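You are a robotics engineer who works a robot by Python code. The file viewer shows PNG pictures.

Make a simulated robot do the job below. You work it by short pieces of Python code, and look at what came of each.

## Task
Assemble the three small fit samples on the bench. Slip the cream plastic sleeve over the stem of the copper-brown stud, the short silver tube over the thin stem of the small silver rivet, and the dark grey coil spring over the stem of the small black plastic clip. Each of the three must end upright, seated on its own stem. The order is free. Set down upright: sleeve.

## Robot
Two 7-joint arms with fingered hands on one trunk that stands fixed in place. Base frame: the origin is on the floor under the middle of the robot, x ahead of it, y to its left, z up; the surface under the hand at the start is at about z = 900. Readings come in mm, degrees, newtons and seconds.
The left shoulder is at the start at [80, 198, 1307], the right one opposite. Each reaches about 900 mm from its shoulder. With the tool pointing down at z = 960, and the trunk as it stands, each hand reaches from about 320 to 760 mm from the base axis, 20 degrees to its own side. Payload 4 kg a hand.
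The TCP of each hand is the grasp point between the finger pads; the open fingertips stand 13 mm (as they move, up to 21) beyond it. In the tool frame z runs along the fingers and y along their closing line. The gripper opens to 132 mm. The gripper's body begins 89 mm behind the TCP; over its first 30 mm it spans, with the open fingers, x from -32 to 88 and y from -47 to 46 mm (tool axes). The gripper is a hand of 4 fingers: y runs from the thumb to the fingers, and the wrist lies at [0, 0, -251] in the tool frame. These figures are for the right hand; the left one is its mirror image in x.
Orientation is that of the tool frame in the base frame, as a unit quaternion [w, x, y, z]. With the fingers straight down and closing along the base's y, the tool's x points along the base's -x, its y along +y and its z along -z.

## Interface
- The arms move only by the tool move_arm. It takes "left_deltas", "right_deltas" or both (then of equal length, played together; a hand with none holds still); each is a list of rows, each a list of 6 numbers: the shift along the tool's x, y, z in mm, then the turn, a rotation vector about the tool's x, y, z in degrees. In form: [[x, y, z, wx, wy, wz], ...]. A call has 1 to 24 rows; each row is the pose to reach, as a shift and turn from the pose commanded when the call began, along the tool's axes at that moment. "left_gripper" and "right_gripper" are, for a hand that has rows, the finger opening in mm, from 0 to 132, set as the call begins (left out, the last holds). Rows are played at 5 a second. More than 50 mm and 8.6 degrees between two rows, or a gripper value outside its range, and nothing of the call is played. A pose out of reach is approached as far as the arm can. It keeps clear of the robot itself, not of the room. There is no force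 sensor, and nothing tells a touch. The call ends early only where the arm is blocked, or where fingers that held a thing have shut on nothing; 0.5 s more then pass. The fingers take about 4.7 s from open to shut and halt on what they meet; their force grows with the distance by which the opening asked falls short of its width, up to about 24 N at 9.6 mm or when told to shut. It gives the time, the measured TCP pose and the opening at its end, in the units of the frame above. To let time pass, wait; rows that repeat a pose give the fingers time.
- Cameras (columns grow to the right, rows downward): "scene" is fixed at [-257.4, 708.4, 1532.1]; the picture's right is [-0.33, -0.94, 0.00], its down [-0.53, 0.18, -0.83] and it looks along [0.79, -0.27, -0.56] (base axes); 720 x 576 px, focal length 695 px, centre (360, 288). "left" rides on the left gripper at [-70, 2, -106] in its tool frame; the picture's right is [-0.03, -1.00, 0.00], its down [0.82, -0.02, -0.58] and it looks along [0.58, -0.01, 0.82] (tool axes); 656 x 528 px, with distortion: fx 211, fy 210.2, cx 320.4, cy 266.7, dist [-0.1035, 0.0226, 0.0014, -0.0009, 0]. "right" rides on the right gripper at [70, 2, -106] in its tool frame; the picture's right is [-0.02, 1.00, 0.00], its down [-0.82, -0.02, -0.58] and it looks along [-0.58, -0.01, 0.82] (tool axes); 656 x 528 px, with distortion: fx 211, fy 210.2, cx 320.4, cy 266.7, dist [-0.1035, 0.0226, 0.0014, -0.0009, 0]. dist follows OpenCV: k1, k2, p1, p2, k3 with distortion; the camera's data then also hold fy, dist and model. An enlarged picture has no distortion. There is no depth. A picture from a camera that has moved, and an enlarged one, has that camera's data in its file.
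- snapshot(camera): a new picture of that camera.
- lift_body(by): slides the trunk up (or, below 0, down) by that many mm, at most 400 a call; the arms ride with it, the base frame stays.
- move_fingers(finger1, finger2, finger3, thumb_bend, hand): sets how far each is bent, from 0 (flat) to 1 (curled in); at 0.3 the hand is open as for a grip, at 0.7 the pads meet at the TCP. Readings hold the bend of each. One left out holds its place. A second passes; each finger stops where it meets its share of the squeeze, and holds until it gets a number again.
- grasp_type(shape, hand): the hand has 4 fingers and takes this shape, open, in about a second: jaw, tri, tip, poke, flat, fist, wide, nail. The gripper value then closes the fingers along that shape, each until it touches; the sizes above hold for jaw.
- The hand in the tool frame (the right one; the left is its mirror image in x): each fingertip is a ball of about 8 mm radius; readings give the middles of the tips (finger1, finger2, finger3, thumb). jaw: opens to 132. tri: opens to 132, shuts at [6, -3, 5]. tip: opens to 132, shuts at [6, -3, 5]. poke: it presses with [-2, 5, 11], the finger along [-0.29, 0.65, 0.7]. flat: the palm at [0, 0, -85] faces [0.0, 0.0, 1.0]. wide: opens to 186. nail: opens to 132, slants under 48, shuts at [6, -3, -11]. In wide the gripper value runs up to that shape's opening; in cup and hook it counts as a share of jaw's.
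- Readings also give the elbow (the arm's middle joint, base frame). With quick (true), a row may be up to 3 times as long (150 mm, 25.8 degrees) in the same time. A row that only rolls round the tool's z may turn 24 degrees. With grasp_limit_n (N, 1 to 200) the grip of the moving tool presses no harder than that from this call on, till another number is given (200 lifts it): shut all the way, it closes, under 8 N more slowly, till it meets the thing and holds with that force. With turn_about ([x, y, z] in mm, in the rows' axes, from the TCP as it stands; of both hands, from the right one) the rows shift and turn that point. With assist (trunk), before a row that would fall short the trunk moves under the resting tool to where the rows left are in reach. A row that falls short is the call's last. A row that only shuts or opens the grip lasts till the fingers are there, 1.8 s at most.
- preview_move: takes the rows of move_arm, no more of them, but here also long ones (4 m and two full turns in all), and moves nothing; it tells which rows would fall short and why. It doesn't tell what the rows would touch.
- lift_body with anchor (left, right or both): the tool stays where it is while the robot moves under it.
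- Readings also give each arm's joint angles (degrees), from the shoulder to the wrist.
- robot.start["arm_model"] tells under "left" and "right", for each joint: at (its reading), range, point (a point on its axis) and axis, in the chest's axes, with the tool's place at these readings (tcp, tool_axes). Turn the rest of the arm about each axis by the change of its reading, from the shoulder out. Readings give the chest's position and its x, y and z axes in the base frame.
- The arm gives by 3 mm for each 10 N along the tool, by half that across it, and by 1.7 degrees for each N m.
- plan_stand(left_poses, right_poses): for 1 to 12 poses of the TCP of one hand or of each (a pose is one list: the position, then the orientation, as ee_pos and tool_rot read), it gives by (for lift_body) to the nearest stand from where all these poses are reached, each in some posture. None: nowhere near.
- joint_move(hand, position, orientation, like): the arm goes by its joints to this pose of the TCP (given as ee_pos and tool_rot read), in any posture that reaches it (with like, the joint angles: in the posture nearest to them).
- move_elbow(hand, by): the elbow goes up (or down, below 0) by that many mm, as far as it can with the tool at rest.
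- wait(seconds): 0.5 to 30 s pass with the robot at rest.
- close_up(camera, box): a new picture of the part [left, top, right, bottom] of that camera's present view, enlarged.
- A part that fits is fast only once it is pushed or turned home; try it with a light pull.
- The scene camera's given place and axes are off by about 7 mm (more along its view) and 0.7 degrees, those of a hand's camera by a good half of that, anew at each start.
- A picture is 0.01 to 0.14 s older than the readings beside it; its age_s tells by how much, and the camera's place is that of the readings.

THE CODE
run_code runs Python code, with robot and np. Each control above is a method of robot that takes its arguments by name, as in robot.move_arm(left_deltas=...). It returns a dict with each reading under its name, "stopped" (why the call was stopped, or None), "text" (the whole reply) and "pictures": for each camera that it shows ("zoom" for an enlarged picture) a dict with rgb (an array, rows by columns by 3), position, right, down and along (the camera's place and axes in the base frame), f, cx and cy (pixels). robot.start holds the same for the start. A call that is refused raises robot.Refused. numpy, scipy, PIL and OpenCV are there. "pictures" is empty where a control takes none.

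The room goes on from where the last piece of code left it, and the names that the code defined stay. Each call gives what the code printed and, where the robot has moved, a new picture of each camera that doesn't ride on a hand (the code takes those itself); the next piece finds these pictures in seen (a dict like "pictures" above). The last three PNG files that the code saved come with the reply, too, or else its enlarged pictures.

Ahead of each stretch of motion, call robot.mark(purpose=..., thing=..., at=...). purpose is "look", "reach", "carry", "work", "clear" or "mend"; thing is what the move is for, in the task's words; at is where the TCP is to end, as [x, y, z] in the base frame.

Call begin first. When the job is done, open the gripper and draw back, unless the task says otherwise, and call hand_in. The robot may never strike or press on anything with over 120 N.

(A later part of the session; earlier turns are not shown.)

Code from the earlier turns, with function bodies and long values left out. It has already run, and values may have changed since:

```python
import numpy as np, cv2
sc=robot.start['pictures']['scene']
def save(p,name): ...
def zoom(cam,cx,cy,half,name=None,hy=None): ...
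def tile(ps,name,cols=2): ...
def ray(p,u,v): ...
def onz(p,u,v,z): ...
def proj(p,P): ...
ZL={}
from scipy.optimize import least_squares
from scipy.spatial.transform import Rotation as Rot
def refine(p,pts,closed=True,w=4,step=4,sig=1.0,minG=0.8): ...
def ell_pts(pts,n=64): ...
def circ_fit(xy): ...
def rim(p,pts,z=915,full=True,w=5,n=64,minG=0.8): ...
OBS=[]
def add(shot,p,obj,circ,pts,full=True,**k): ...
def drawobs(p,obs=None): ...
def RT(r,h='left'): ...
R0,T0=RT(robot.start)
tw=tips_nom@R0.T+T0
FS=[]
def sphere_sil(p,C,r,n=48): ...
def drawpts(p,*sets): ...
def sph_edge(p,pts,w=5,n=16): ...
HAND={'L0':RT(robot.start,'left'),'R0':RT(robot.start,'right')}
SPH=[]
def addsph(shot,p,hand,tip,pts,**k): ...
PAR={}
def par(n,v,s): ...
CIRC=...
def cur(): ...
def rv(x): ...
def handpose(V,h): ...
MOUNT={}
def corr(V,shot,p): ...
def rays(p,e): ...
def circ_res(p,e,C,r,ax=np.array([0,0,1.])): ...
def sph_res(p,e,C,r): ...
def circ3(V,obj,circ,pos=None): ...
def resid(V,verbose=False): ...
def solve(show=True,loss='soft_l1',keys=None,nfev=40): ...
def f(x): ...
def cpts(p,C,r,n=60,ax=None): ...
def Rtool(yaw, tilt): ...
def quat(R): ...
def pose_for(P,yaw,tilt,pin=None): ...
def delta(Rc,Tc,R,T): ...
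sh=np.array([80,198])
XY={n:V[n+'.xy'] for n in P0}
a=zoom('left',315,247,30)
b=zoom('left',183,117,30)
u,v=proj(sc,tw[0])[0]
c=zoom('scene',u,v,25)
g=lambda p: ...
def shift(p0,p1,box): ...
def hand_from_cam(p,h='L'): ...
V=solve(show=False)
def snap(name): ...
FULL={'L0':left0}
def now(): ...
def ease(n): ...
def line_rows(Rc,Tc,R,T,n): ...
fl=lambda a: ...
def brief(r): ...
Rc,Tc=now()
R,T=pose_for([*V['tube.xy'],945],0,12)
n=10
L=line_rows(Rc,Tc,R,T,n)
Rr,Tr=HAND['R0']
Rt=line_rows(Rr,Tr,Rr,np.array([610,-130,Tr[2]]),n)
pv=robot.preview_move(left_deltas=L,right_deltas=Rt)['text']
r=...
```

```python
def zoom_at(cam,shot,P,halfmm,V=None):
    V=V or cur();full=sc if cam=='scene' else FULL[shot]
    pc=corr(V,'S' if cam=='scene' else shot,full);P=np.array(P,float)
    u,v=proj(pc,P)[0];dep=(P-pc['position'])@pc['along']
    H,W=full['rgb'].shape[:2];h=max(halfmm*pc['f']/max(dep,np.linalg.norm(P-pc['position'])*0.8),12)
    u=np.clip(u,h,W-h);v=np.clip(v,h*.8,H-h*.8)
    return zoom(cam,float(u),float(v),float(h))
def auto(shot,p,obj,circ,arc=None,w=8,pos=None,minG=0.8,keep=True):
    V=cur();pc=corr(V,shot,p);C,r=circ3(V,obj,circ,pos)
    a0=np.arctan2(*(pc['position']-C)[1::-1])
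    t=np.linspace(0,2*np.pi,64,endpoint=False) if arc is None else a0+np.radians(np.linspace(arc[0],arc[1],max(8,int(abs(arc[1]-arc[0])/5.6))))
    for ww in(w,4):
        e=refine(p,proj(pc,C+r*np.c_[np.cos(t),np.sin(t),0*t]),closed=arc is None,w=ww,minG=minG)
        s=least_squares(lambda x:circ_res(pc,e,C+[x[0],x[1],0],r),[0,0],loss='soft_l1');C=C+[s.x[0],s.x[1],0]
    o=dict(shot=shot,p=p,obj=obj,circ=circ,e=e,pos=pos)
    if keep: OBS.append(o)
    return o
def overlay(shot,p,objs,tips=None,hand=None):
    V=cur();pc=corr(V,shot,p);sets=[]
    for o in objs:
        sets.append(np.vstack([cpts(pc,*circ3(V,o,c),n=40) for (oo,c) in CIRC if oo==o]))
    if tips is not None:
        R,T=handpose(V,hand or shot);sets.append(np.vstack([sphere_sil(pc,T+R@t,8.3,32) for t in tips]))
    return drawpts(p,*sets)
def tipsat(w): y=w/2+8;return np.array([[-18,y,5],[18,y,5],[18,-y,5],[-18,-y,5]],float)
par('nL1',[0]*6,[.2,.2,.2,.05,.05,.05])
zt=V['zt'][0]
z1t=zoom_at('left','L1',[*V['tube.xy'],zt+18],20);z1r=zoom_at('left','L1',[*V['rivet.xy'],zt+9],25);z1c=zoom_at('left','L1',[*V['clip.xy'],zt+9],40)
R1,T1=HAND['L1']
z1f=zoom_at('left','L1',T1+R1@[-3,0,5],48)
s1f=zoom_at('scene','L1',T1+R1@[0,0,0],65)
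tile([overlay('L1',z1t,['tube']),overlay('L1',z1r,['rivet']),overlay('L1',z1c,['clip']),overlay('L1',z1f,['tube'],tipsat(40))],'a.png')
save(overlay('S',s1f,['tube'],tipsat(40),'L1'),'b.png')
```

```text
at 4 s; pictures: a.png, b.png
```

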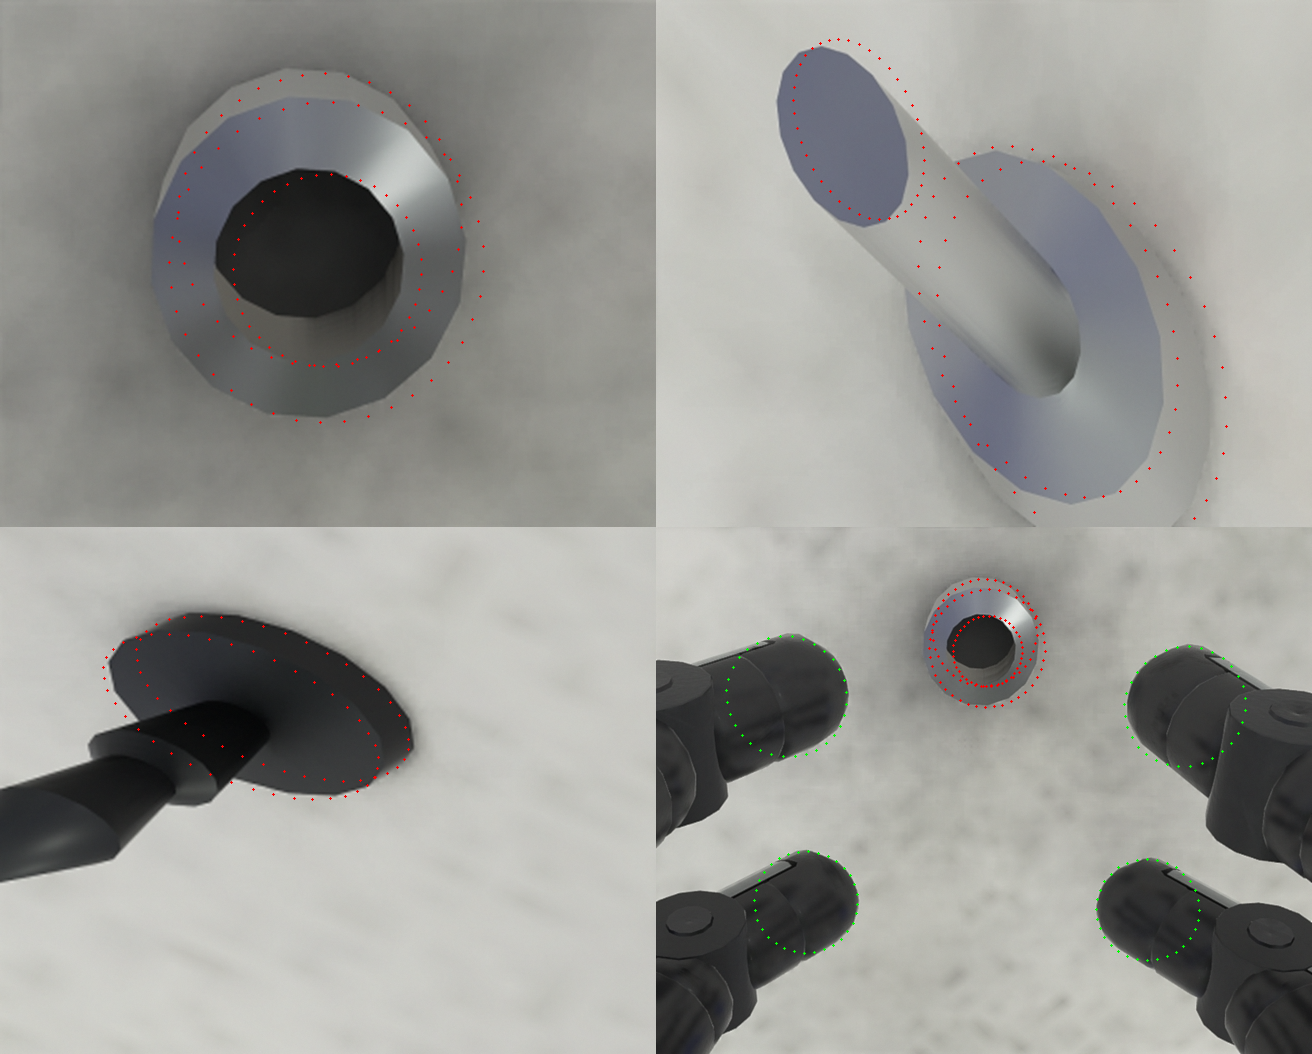

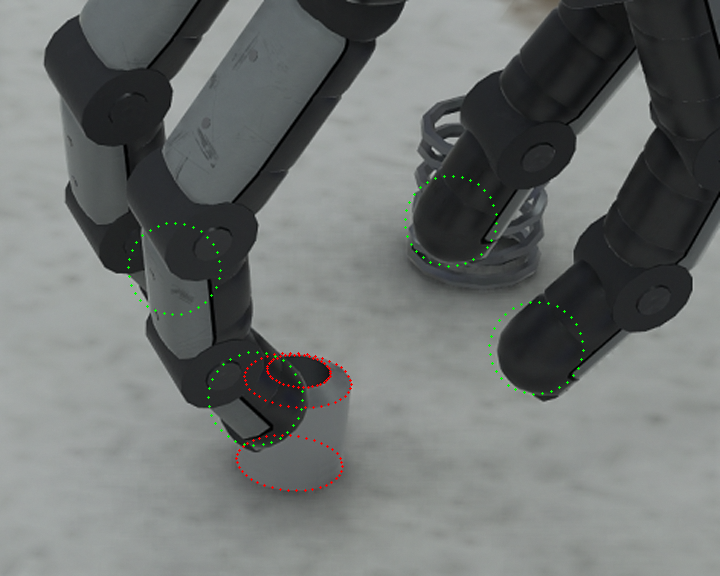

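```python
NS=[.8,.8,.8,.12,.12,.12]
for h in HAND: PAR['n'+h][2]=np.array(NS)
add('L1',z1t,'tube','sh',[(151,255),(310,416),(466,245),(295,97)])
add('L1',z1t,'tube','bot',[(185,130),(285,68),(345,72),(400,104)],full=False)
add('L1',z1r,'rivet','top',[(121,100),(165,46),(253,175),(208,227)])
add('L1',z1r,'rivet','fsh',[(310,157),(342,150),(445,203),(507,400),(415,504),(290,425),(251,310)],full=False)
auto('L1',z1c,'clip','fbot',(-80,80))
def autosph(shot,p,hand,tip,a0,a1,w=6):
    V=cur();pc=corr(V,shot,p);R,T=handpose(V,hand);C=T+R@tip;q=sphere_sil(pc,C,8.2,48);c=proj(pc,C)[0]
    an=np.degrees(np.arctan2(q[:,1]-c[1],q[:,0]-c[0]));an=(an-a0)%360;i=np.argsort(an);q=q[i][an[i]<(a1-a0)]
    SPH.append(dict(shot=shot,p=p,hand=hand,tip=np.array(tip,float),e=refine(p,q,closed=False,w=w),obj='f'))
tp=tipsat(40)
autosph('L1',z1f,'L1',tp[0],-85,50);autosph('L1',z1f,'L1',tp[1],-85,40);autosph('L1',z1f,'L1',tp[2],140,265);autosph('L1',z1f,'L1',tp[3],135,265)
V=solve(show=False)
autosph('S',s1f,'L1',tp[2],110,215);autosph('S',s1f,'L1',tp[1],0,70,w=4)
V=solve()
tile([drawobs(z1f,SPH),drawobs(z1t)],'a.png')
s1n=zoom_at('scene','L1',T1+R1@tp[2],20);save(overlay('S',s1n,[],tp,'L1'),'b.png')
print(handpose(V,'L1'))
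```

```text
S stud top rms 0.62 | S stud ftop rms 0.67 | S stud fbot rms 0.69 | S sleeve top rms 0.61 | S sleeve hole rms 0.45 | S sleeve bot rms 1.96 | S clip fbot rms 0.50 | S clip ftop rms 0.46 | S clip ftop rms 0.40 | S rivet top rms 0.23 | S rivet fbot rms 0.36 | S tube hole rms 0.20 | S tube sh rms 0.41 | S tube bot rms 0.98 | L0 rivet top rms 0.35 | L0 rivet fsh rms 0.75 | L0 rivet fbot rms 1.94 | L0 tube hole rms 0.34 | L0 tube sh rms 0.51 | L0 tube bot rms 0.61 | R0 tube hole rms 0.52 | R0 tube sh rms 0.55 | R0 tube bot rms 0.75 | L0 sleeve hole rms 0.23 | L0 sleeve bot rms 0.38 | L0 stud top rms 0.47 | L0 clip fbot rms 0.26 | L1 tube sh rms 0.82 | L1 tube bot rms 0.87 | L1 rivet top rms 0.48 | L1 rivet fsh rms 0.87 | L1 clip fbot rms 0.61 | S clip [-0.1  0.1] | L0 clip [-0.6 -0.5] | L0 tip rms 2.22 | L0 tip rms 3.16 | L0 tip rms 2.81 | L0 tip rms 2.52 | S tip rms 2.08 | S tip rms 0.96 | S tip rms 1.71 | S tip rms 1.51 | L1 tip rms 1.49 | L1 tip rms 0.91 | L1 tip rms 0.89 | L1 tip rms 1.46 | S tip rms 1.45 | S tip rms 0.96 | 
iters 3
S [ 6.23  3.49  1.73 -0.13  0.32 -0.36] +- [1.81 0.76 1.55 0.03 0.08 0.05]
Lm [-3.16  3.36 -7.39 -0.32  0.11 -0.04] +- [0.17 0.23 0.18 0.08 0.05 0.04]
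Rm [-0.53 -2.25  9.74 -0.05 -0.29 -0.1 ] +- [1.17 1.24 1.16 0.18 0.22 0.26]
nL0 [ 0.02  0.7   0.23 -0.12  0.07  0.  ] +- [0.56 0.56 0.56 0.05 0.08 0.08]
nR0 [ 0.21 -0.06 -0.7   0.04 -0.02  0.01] +- [0.77 0.77 0.77 0.11 0.11 0.12]
zt [901.24] +- [0.58]
rf [8.15] +- [0.08]
stud.xy [309.26 776.97] +- [1.13 1.04]
sleeve.xy [368.26 706.58] +- [1.02 0.94]
clip.xy [455.44 592.5 ] +- [0.86 0.79]
spring.xy [707.77 132.97] +- [100. 100.]
rivet.xy [756.47 309.27] +- [0.59 0.6 ]
tube.xy [643.1  205.92] +- [0.56 0.55]
stud.r [5.93] +- [0.02]
stud.h [27.9] +- [0.06]
stud.R [11.8] +- [0.03]
stud.hf [4.05] +- [0.06]
sleeve.R [11.83] +- [0.03]
sleeve.h [29.93] +- [0.05]
sleeve.r [8.78] +- [0.02]
clip.R [10.82] +- [0.04]
clip.hf [2.05] +- [0.11]
clip.h [20.82] +- [0.09]
rivet.r [3.48] +- [0.01]
rivet.h [17.95] +- [0.07]
rivet.R [8.98] +- [0.03]
rivet.Rs [7.88] +- [0.01]
rivet.hs [3.06] +- [0.08]
tube.r [5.85] +- [0.02]
tube.h [19.98] +- [0.07]
tube.R [9.84] +- [0.01]
tube.hs [17.97] +- [0.07]
tube.Rb [9.85] +- [0.03]
nL1 [-0.15 -0.5   0.55 -0.11  0.02  0.1 ] +- [0.56 0.55 0.56 0.06 0.08 0.08]
(array([[-0.97892863, -0.00070957,  0.20420147],
       [ 0.00019622,  0.99999023,  0.00441546],
       [-0.20420261,  0.00436249, -0.97891893]]), array([622.06318953, 205.4546943 , 950.86671347]))
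at 4 s; pictures: a.png, b.png
```

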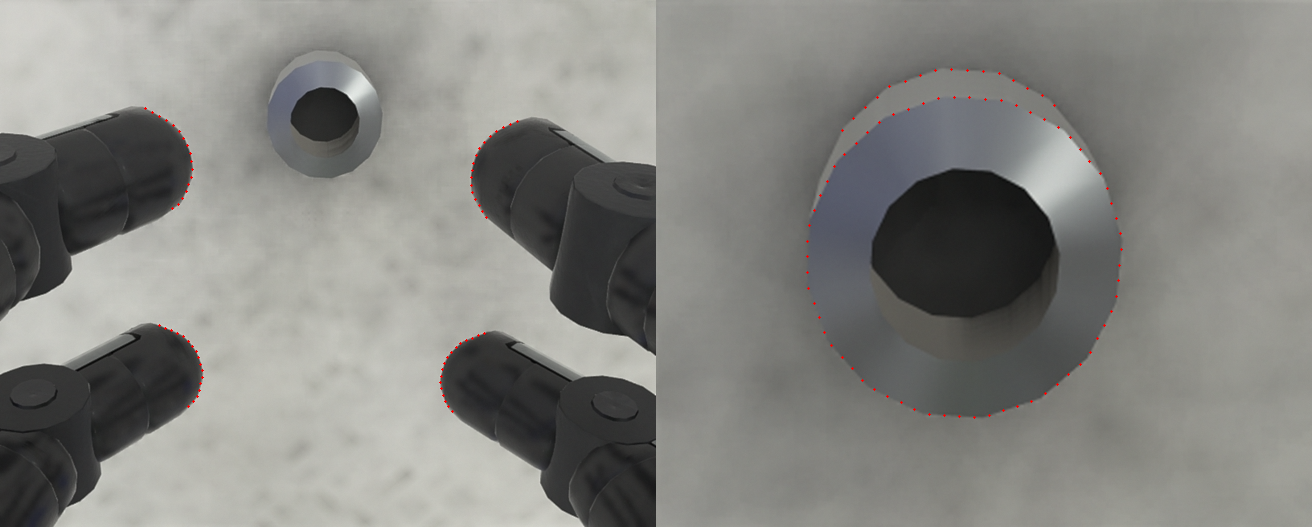

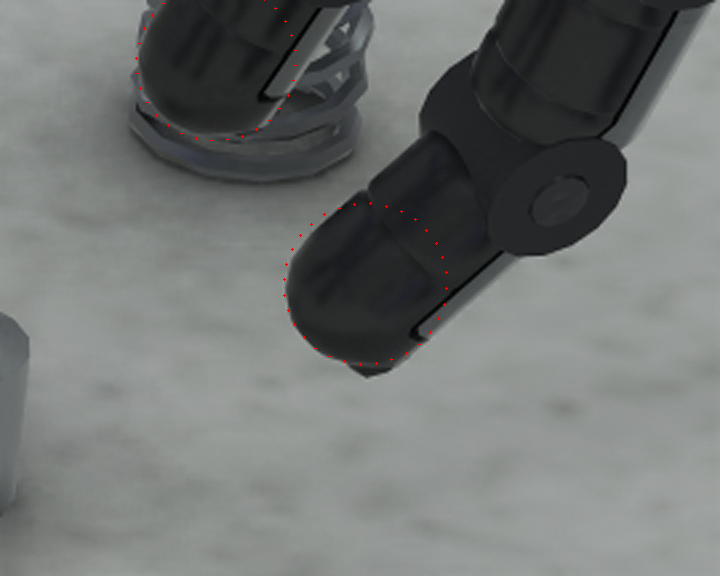

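```python
PIN=np.array([-18,0,5.])
robot.mark(purpose='reach',thing='short silver tube',at=fl(pose_for([*V['tube.xy'],V['zt'][0]+14],0,12)[1]))
r=robot.move_fingers(finger2=1.0,finger3=1.0,hand='left');brief(r)
p=snap('L2');save(p,'a.png')
save(zoom_at('scene','L1',T1+R1@[0,0,-20],80),'b.png')
```

```text
time: 5.3
left_ee_pos: [622.2, 206.5, 950.2]
left_tool_rot: [0.102, 0.001, 0.995, 0.003]
left_gripper_width: 40.8
left_shape: fingers
left_bend: [0.58, 0.73, 0.73, 0.58]
left_fingertips: [[-18.1, 27.5, 5.3], [18.5, 5.2, -1.2], [18.1, -5.1, -0.8], [-18.4, -27.6, 4.9]]
left_joint angles: [0.8, 18.1, 33.2, 69.0, 126.6, 139.1, -144.1]
left_elbow: [287.2, 202.4, 1075.2]
trunk travel left (down, up): [-717.0, 123.0]
chest position: [4.6, 0.1, 1311.3] 
stopped: None
at 5 s; pictures: scene, a.png, b.png
```

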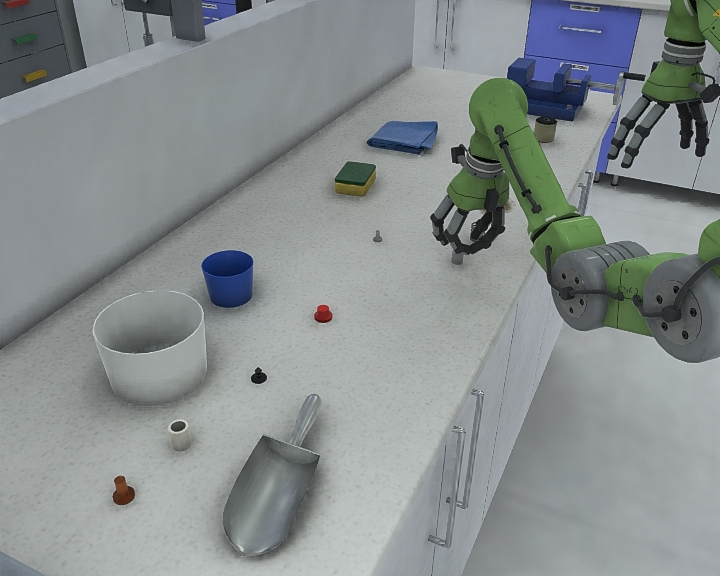

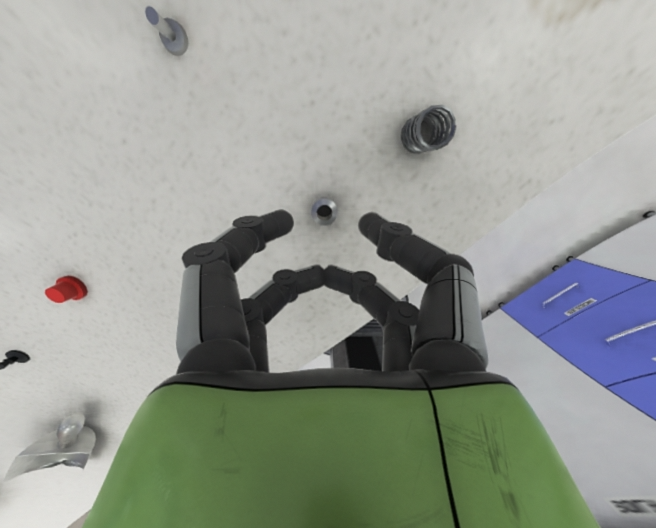

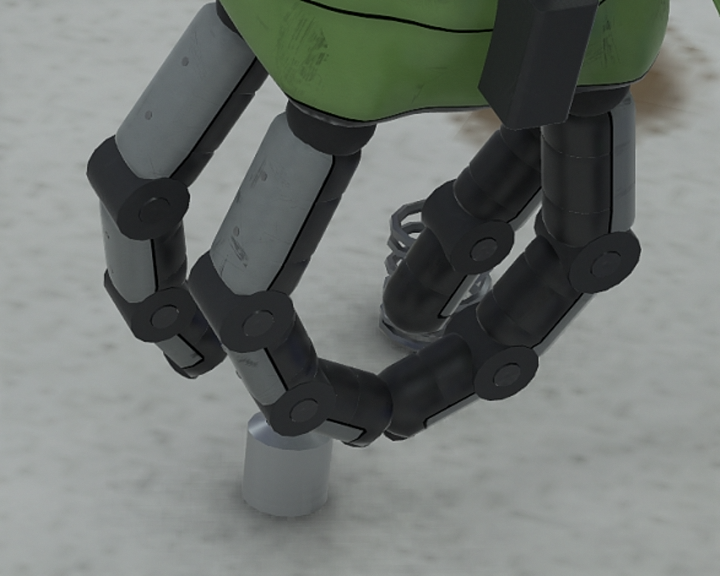

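```python
def locate(shot,items,w=14):
    """items: (pic,obj,circ,arc); solves only the hand pose of this shot"""
    par('n'+shot,[0]*6,NS);k='n'+shot;PAR[k][0]=LASTN.copy()
    for ww in(w,6):
        obs=[auto(shot,p,o,c,a,w=ww,keep=False) for p,o,c,a in items];V=cur()
        def f(x):
            V[k]=x
            return np.concatenate([circ_res(corr(V,shot,o['p']),o['e'],*circ3(V,o['obj'],o['circ']))/1.5 for o in obs]+[x/NS])
        s=least_squares(f,PAR[k][0],loss='soft_l1');PAR[k][0]=s.x
    V=cur()
    print('locate',s.x.round(2),[(o['obj'],o['circ'],round(float(np.sqrt((circ_res(corr(V,shot,o['p']),o['e'],*circ3(V,o['obj'],o['circ']))**2).mean())),2)) for o in obs])
    return obs
LASTN=V['nL1'].copy()
zt=V['zt'][0]
Rc,Tc=handpose(V,'L1')
R,T=pose_for([*V['tube.xy'],zt+14],0,11.5)
robot.mark(purpose='reach',thing='short silver tube',at=fl(T))
r=robot.move_arm(left_deltas=line_rows(Rc,Tc,R,T,6));brief(r)
p=snap('L3');par('nL3',[0]*6,NS);PAR['nL3'][0]=LASTN.copy()
print(np.round(delta(*handpose(cur(),'L3'),R,T),2))
z3=zoom_at('left','L3',[*V['tube.xy'],zt+15],30);s3=zoom_at('scene','L3',[*V['tube.xy'],zt+10],50)
save(overlay('L3',z3,['tube'],tipsat(40)[[0,3]]),'a.png');save(overlay('S',s3,['tube'],tipsat(40)[[0,3]],'L3'),'b.png')
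```

```text
time: 7.7
left_ee_pos: [624.6, 206.6, 915.2]
left_tool_rot: [0.102, 0.001, 0.995, 0.003]
left_gripper_width: 40.8
left_shape: fingers
left_bend: [0.58, 0.73, 0.73, 0.58]
left_fingertips: [[-18.1, 27.5, 5.3], [18.5, 5.2, -1.2], [18.1, -5.1, -0.8], [-18.4, -27.6, 4.9]]
left_joint angles: [0.9, 18.4, 28.1, 69.5, 132.1, 131.2, -138.7]
left_elbow: [279.0, 202.1, 1060.9]
left joints allow a turn about the tool's z of: [40.0, -310.0]
trunk travel left (down, up): [-717.0, 123.0]
chest position: [4.6, 0.1, 1311.3] 
stopped: None
[-0.59  1.08  1.64  0.28  0.32  0.06]
at 8 s; pictures: scene, a.png, b.png
```

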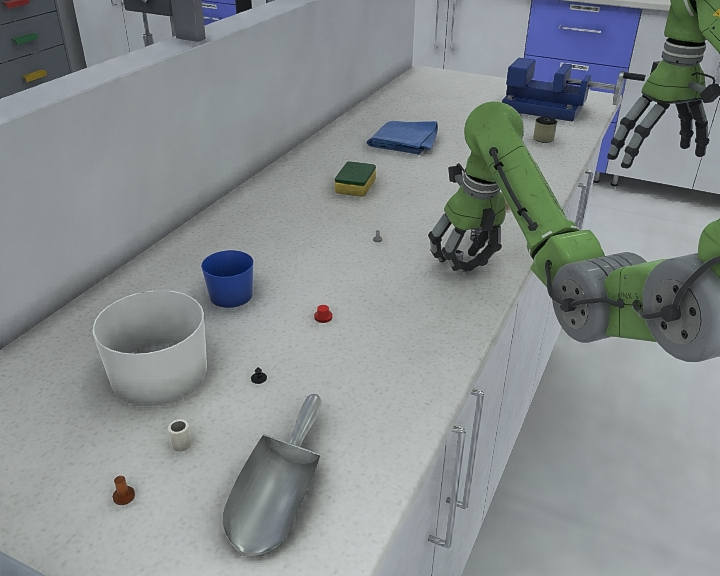

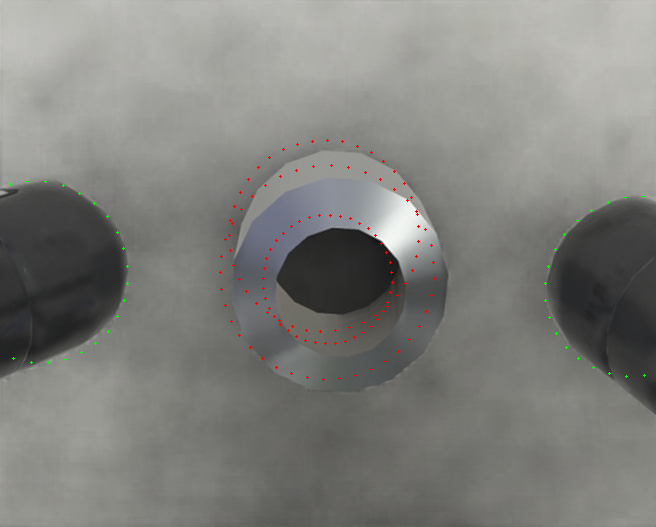

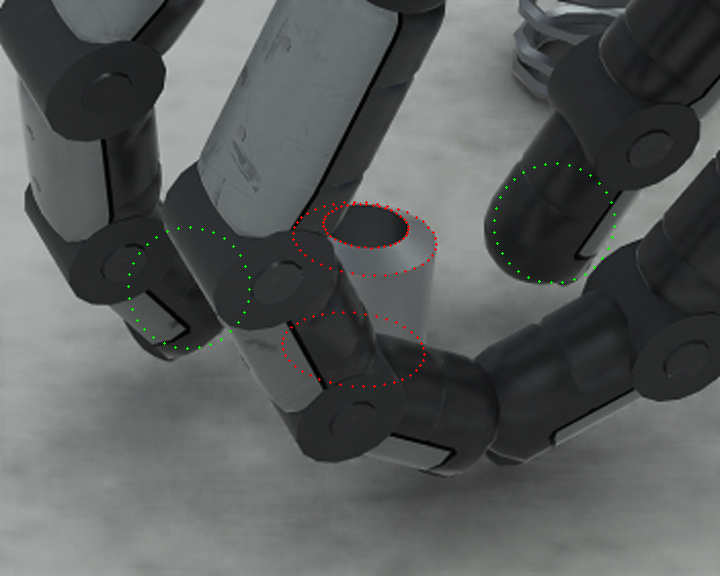

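```python
add('L3',z3,'tube','sh',[(233,280),(340,392),(448,280),(335,179)])
add('L3',z3,'tube','bot',[(258,188),(325,151),(368,154),(400,176)],full=False)
addsph('S',s3,'L3',tipsat(40)[3],[(492,195),(485,228),(500,262),(540,282)])
V=solve(False,keys=['nL3']);print(V['nL3'].round(2))
Rc,Tc=handpose(V,'L3');print(np.round(delta(Rc,Tc,R,T),2),'pinch',(Tc+Rc@PIN-[*V['tube.xy'],zt]).round(2))
tile([overlay('L3',z3,['tube'],tipsat(40)[[0,3]])],'a.png',1);save(overlay('S',s3,['tube'],tipsat(40)[[0,3]],'L3'),'b.png')
```

```text
[ 0.78  0.65 -0.37  0.    0.04 -0.  ]
[ 0.13 -0.06  0.55  0.17  0.31  0.16] pinch [ 0.02  0.12 14.67]
at 8 s; pictures: a.png, b.png
```

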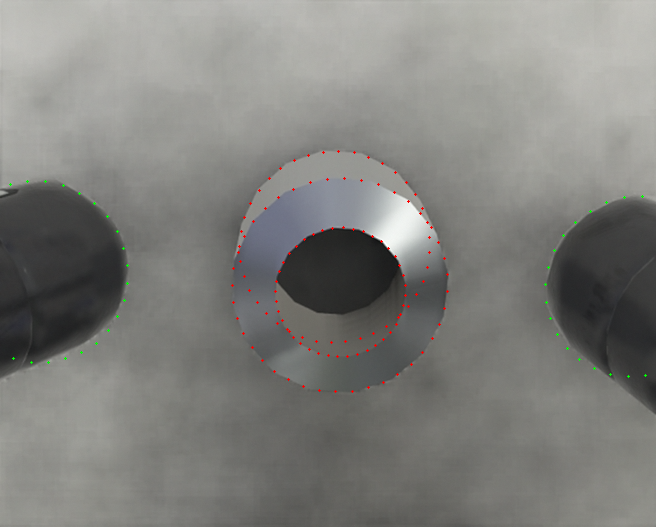

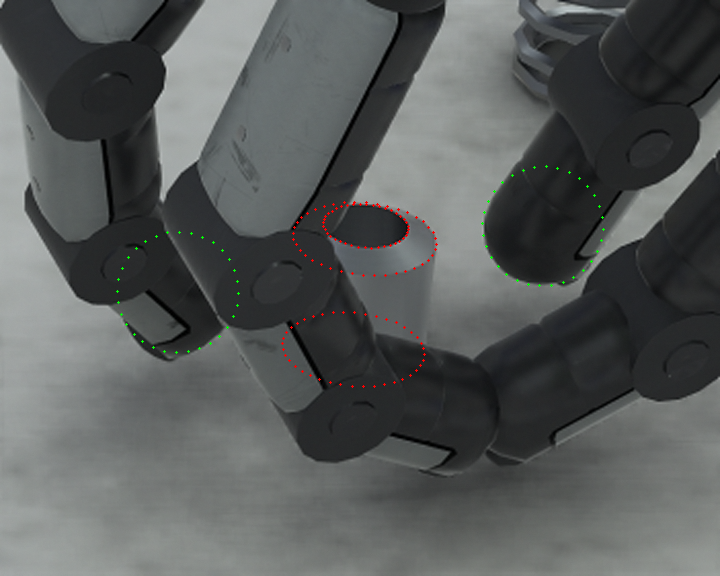

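```python
r=robot.move_fingers(finger1=0.662,thumb_bend=0.662,hand='left');brief(r)
p=snap('L4')
z4=zoom_at('left','L3',[*V['tube.xy'],zt+15],30);s4=zoom_at('scene','L3',[*V['tube.xy'],zt+10],50)
save(overlay('L3',z4,['tube'],tipsat(18)[[0,3]]),'a.png');save(overlay('S',s4,['tube'],tipsat(18)[[0,3]],'L3'),'b.png')
```

```text
time: 9.0
left_ee_pos: [624.6, 206.4, 915.4]
left_tool_rot: [0.104, 0.0, 0.995, 0.003]
left_gripper_width: 15.6
left_shape: fingers
left_bend: [0.66, 0.73, 0.73, 0.66]
left_fingertips: [[-18.4, 14.2, 6.3], [18.5, 5.2, -1.2], [18.1, -5.1, -0.8], [-17.9, -16.1, 6.4]]
left_joint angles: [0.9, 18.4, 28.1, 69.5, 132.1, 131.2, -138.7]
left_elbow: [279.0, 202.1, 1060.9]
trunk travel left (down, up): [-717.0, 123.0]
chest position: [4.5, 0.1, 1311.4] 
stopped: None
at 9 s; pictures: scene, a.png, b.png
```

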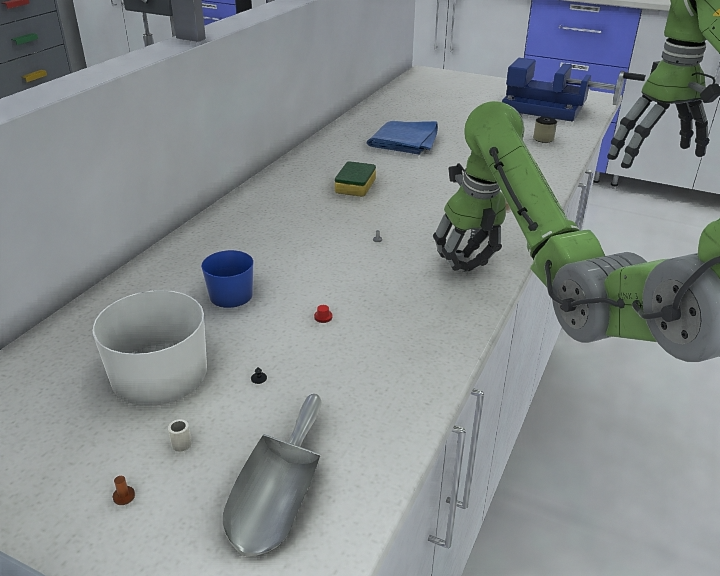

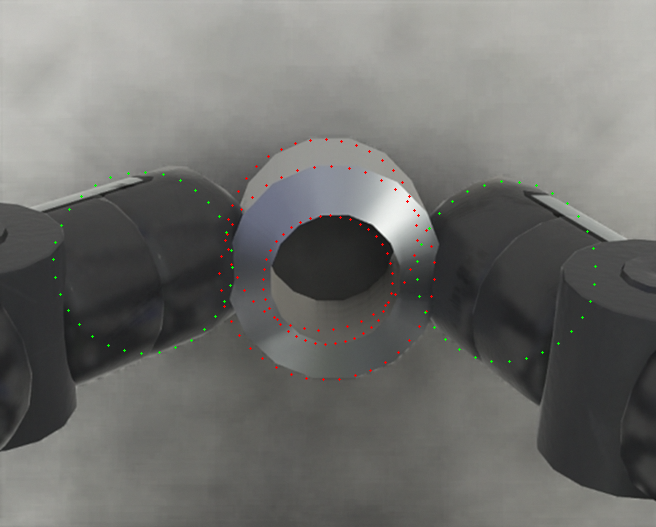

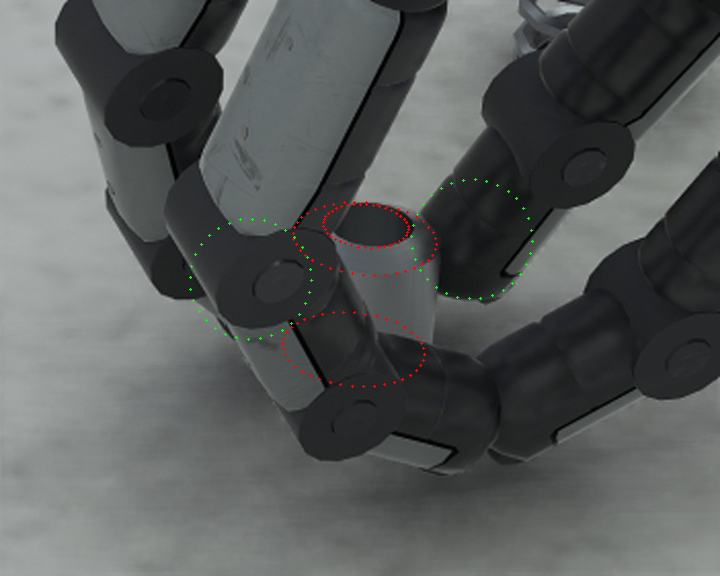

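```python
def sm(t): t=np.clip(t,0,1);return t*t*(3-2*t)
def arc_rows(Rc,Tc,R,T,ztop,n,t0=0.12,t1=0.9,up=0.35,dn=0.7,via=None):
    rows=[];w=Rot.from_matrix(Rc.T@R).as_rotvec();P=[]
    for t in np.arange(1,n+1)/n:
        s=sm((t-t0)/(t1-t0))
        xy=Tc[:2]+(T[:2]-Tc[:2])*s
        if via is not None: xy=xy+4*s*(1-s)*np.array(via)
        z=Tc[2]+(ztop-Tc[2])*sm(t/up)+(T[2]-ztop)*sm((t-dn)/(1-dn))
        rows.append(fl(np.r_[Rc.T@(np.r_[xy,z]-Tc),np.degrees(w)*s]));P.append(np.r_[xy,z])
    return rows,np.array(P)
Rc,Tc=handpose(V,'L3')
tube_now=np.array([*V['tube.xy'],zt])+[0,-0.6,0]
TB=Rc.T@(tube_now-Tc);TA=Rc.T@[0,0,1.]   # tube bottom centre and axis in the tool frame
R=Rc;T=np.array([*V['rivet.xy'],zt+24])-R@TB
rows,P=arc_rows(Rc,Tc,R,T,Tc[2]+36,14);print(P.round())
pv=robot.preview_move(left_deltas=rows)['text'];print(pv)
if pv.startswith('every'):
    robot.mark(purpose='carry',thing='short silver tube',at=fl(T-[0,0,20]))
    r=robot.move_arm(left_deltas=rows);brief(r)
    p=snap('L5');par('nL5',[0]*6,NS)
    print(np.round(delta(*HAND['L5'],R,T),2))
    PAR['nL5'][0][:3]=T-HAND['L5'][1]
    z5=zoom_at('left','L5',[*V['rivet.xy'],zt+22],28);s5=zoom_at('scene','L5',[*V['rivet.xy'],zt+24],42)
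    save(overlay('L5',z5,['rivet']),'a.png');save(overlay('S',s5,['rivet'],tipsat(18)[[0,3]],'L5'),'b.png')
```

```text
[[624. 206. 921.]
 [625. 206. 930.]
 [629. 210. 941.]
 [638. 218. 950.]
 [650. 229. 953.]
 [664. 242. 953.]
 [679. 256. 953.]
 [694. 270. 953.]
 [709. 283. 953.]
 [722. 295. 953.]
 [731. 304. 951.]
 [737. 309. 947.]
 [738. 310. 943.]
 [738. 310. 941.]]
every row is in reach
left fingertips at the last pose, as now bent (base frame): [[757.0, 324.0, 937.0], [720.0, 315.0, 937.0], [720.0, 305.0, 937.0], [757.0, 294.0, 937.0]]
time: 12.4
left_ee_pos: [738.7, 310.5, 940.5]
left_tool_rot: [0.103, -0.001, 0.995, 0.0]
left_gripper_width: 14.0
left_shape: fingers
left_bend: [0.66, 0.73, 0.73, 0.66]
left_fingertips: [[-16.9, 14.5, 5.1], [18.5, 5.2, -1.2], [18.1, -5.1, -0.8], [-18.0, -15.5, 5.1]]
left_joint angles: [10.6, 56.8, 6.0, 36.4, 148.7, 105.8, -133.9]
left_elbow: [377.7, 253.3, 1176.2]
left joints allow a turn about the tool's z of: [40.0, -300.0]
trunk travel left (down, up): [-717.0, 123.0]
chest position: [4.4, 1.6, 1310.5] 
stopped: None
[ 1.6   1.61 -2.23 -0.36  0.08  0.03]
at 12 s; pictures: scene, a.png, b.png
```

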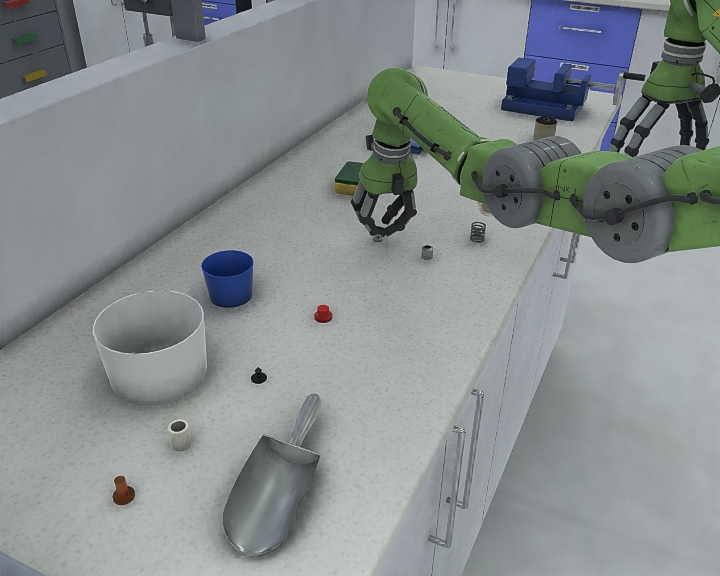

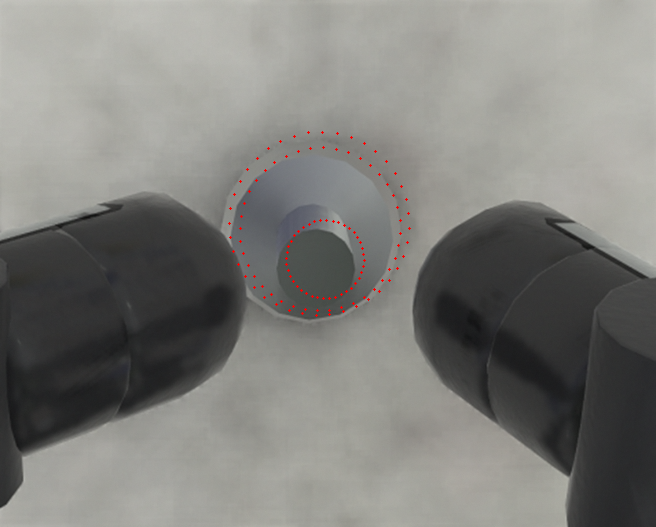

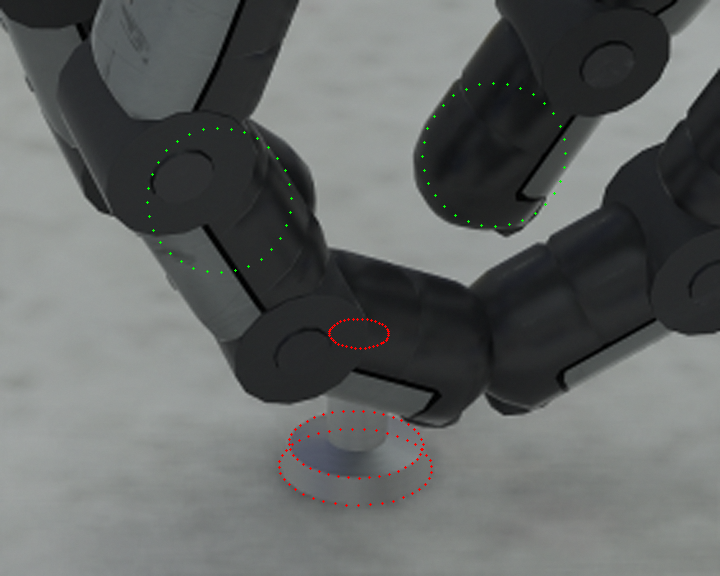

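```python
Pt=onz(corr(V,'S',sc),427.5,252.5,zt+10);print(Pt)
s5t=zoom('scene',427.5,252,20)
z5t=zoom_at('left','L5',Pt,30)
save(s5t,'a.png');save(z5t,'b.png');save(FULL['L5'],'c.png')
```

```text
[672.36143012 249.02394397 911.24069262]
at 12 s; pictures: a.png, b.png, c.png
```

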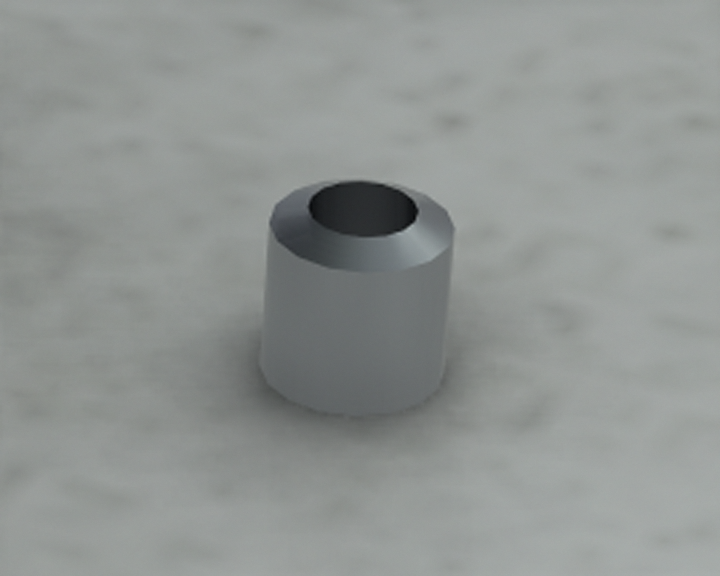

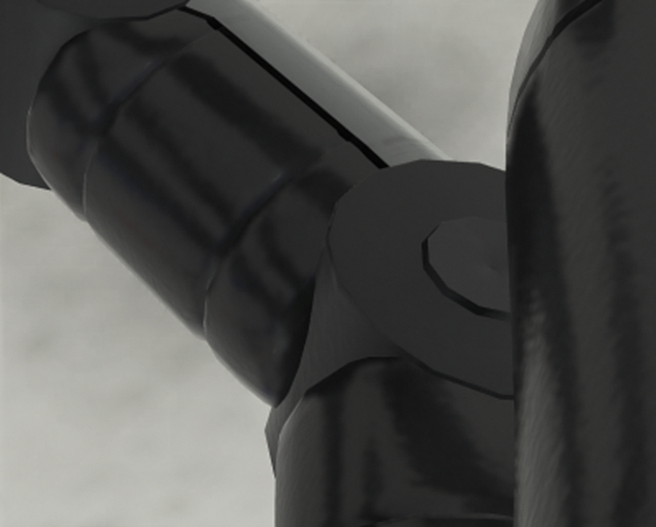

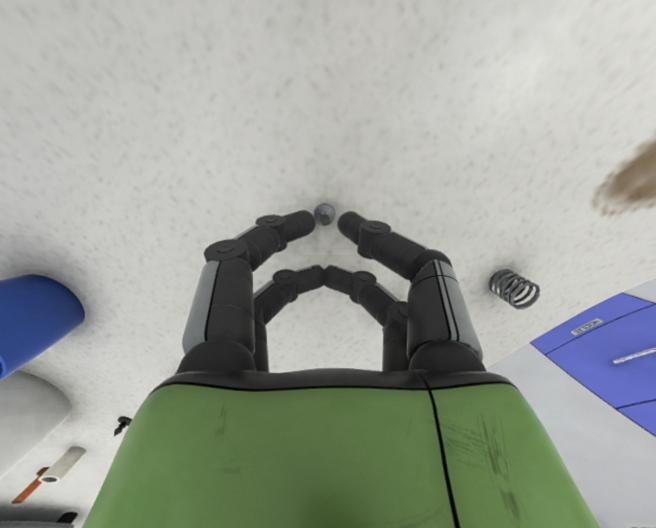

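```python
def remap(p,q):
    s=q['f']/p['f'];M=np.array([[s,0,q['cx']-s*p['cx']],[0,s,q['cy']-s*p['cy']]])
    return dict(q,rgb=cv2.warpAffine(np.asarray(p['rgb']).astype(np.uint8),M,q['rgb'].shape[1::-1]))
m5=remap(z5,z4)
gam=lambda p,gm=0.55:dict(p,rgb=(255*(np.asarray(p['rgb'])/255.)**gm).astype(np.uint8))
print(shift(m5,z4,(30,170,200,380)),shift(m5,z4,(470,170,620,400)),z4['f']/115)
mix=np.dstack([g(gam(z4)),g(gam(m5)),g(gam(m5))]).astype(np.uint8)
tile([gam(z4),gam(m5),dict(rgb=mix),gam(zoom('left',325,275,45))],'a.png')
```

```text
(-30, 6, 0.675702691078186) (23, 5, 0.6599961519241333) 11.857391304347825
at 12 s; pictures: a.png
```

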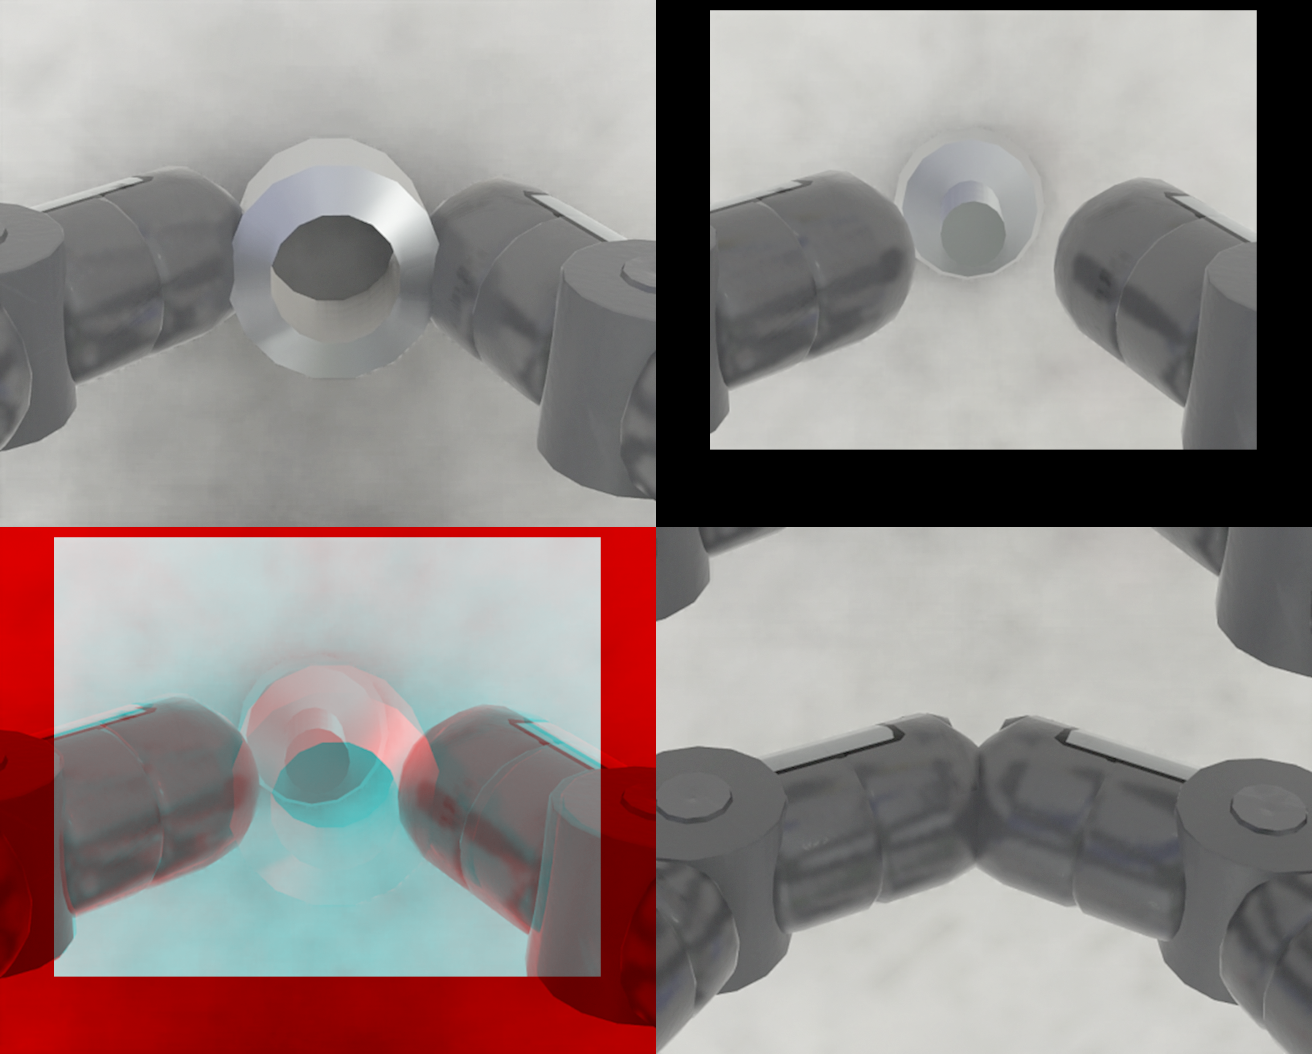

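```python
add('L5',z5,'rivet','top',[(277,268),(315,307),(355,268),(315,229)],w=4)
add('L5',z5,'rivet','fsh',[(233,220),(260,175),(315,156),(375,186),(392,245),(365,300),(310,320)],full=False,w=3.5)
addsph('S',s5,'L5',tipsat(14)[3],[(422,125),(414,160),(430,205),(475,230)])
par('tube2.xy',Pt[:2],100)
add('S',s5t,'tube','hole',[(309,208),(363,237),(418,210),(363,181)],w=4);OBS[-1]['pos']='tube2'
add('S',s5t,'tube','sh',[(290,194),(269,226),(360,272),(455,230),(436,198)],full=False,w=4);OBS[-1]['pos']='tube2'
V=solve(False,keys=['nL5','tube2.xy']);print(V['tube2.xy'],V['nL5'].round(2));resid(V,True);print()
Rc,Tc=handpose(V,'L5');print('err at rivet',np.round(delta(Rc,Tc,R,T),2),(Tc-T).round(2))
ERR5=Tc-T
R=Rc;T=np.array([*V['tube2.xy'],zt+38])-R@PIN
robot.mark(purpose='mend',thing='short silver tube',at=fl(T-[0,0,24]))
r=robot.move_fingers(finger1=0.595,thumb_bend=0.595,hand='left');brief(r)
rows,P=arc_rows(Rc,Tc,R,T,Tc[2]+8,8,t0=0,t1=1)
r=robot.move_arm(left_deltas=rows,grasp_limit_n=4);brief(r)
p=snap('L6');par('nL6',[0]*6,NS);PAR['nL6'][0][:3]=T-HAND['L6'][1]
def overlay(shot,p,objs,tips=None,hand=None):
    V=cur();pc=corr(V,shot,p);sets=[]
    for pos in objs:
        o=pos.rstrip('0123456789')
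        sets.append(np.vstack([cpts(pc,*circ3(V,o,c,pos),n=40) for (oo,c) in CIRC if oo==o]))
    if tips is not None:
        R,T=handpose(V,hand or shot);sets.append(np.vstack([sphere_sil(pc,T+R@t,8.1,32) for t in tips]))
    return drawpts(p,*sets)
z6=zoom_at('left','L6',[*V['tube2.xy'],zt+15],30);s6=zoom_at('scene','L6',[*V['tube2.xy'],zt+28],50)
save(overlay('L6',z6,['tube2'],tipsat(36)[[0,3]]),'a.png');save(overlay('S',s6,['tube2'],tipsat(36)[[0,3]],'L6'),'b.png')
```

```text
[673.71617781 248.66556013] [-1.35  0.74  0.96 -0.03  0.05  0.  ]
S stud top rms 0.62 | S stud ftop rms 0.67 | S stud fbot rms 0.69 | S sleeve top rms 0.61 | S sleeve hole rms 0.45 | S sleeve bot rms 1.96 | S clip fbot rms 0.50 | S clip ftop rms 0.46 | S clip ftop rms 0.40 | S rivet top rms 0.23 | S rivet fbot rms 0.36 | S tube hole rms 0.20 | S tube sh rms 0.41 | S tube bot rms 0.98 | L0 rivet top rms 0.35 | L0 rivet fsh rms 0.75 | L0 rivet fbot rms 1.94 | L0 tube hole rms 0.34 | L0 tube sh rms 0.51 | L0 tube bot rms 0.61 | R0 tube hole rms 0.52 | R0 tube sh rms 0.55 | R0 tube bot rms 0.75 | L0 sleeve hole rms 0.23 | L0 sleeve bot rms 0.38 | L0 stud top rms 0.47 | L0 clip fbot rms 0.26 | L1 tube sh rms 0.82 | L1 tube bot rms 0.87 | L1 rivet top rms 0.48 | L1 rivet fsh rms 0.87 | L1 clip fbot rms 0.61 | L3 tube sh rms 0.65 | L3 tube bot rms 0.57 | L5 rivet top rms 0.26 | L5 rivet fsh rms 0.49 | S tube hole rms 0.29 | S tube sh rms 0.69 | S clip [-0.1  0.1] | L0 clip [-0.6 -0.5] | L0 tip rms 2.22 | L0 tip rms 3.16 | L0 tip rms 2.81 | L0 tip rms 2.52 | S tip rms 2.08 | S tip rms 0.96 | S tip rms 1.71 | S tip rms 1.51 | L1 tip rms 1.49 | L1 tip rms 0.91 | L1 tip rms 0.89 | L1 tip rms 1.46 | S tip rms 1.45 | S tip rms 0.96 | S tip rms 0.71 | S tip rms 1.01 | 
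err at rivet [ 0.48  0.87 -1.02 -0.33  0.03  0.03] [ 0.68 -0.87 -0.89]
time: 13.3
left_ee_pos: [737.9, 311.0, 939.3]
left_tool_rot: [0.103, -0.001, 0.995, 0.001]
left_gripper_width: 37.1
left_shape: fingers
left_bend: [0.59, 0.73, 0.73, 0.59]
left_fingertips: [[-18.4, 25.8, 5.1], [18.5, 5.2, -1.2], [18.1, -5.1, -0.8], [-18.1, -26.0, 6.0]]
left_joint angles: [10.6, 56.4, 6.3, 36.8, 148.5, 106.2, -134.1]
left_elbow: [379.9, 255.4, 1173.9]
trunk travel left (down, up): [-717.0, 123.0]
chest position: [4.5, 1.6, 1310.5] 
stopped: None
time: 15.9
left_ee_pos: [654.9, 249.5, 938.5]
left_tool_rot: [0.103, -0.001, 0.995, 0.001]
left_gripper_width: 37.1
left_shape: fingers
left_bend: [0.59, 0.72, 0.72, 0.59]
left_fingertips: [[-18.4, 25.8, 5.1], [18.2, 6.2, -0.9], [18.1, -6.8, -0.9], [-18.1, -26.0, 6.0]]
left_joint angles: [5.7, 26.3, 27.2, 61.7, 134.3, 129.8, -142.1]
left_elbow: [310.7, 219.9, 1089.4]
left joints allow a turn about the tool's z of: [30.0, -320.0]
trunk travel left (down, up): [-717.0, 123.0]
chest position: [4.5, 0.6, 1310.0] 
stopped: None
at 16 s; pictures: scene, a.png, b.png
```

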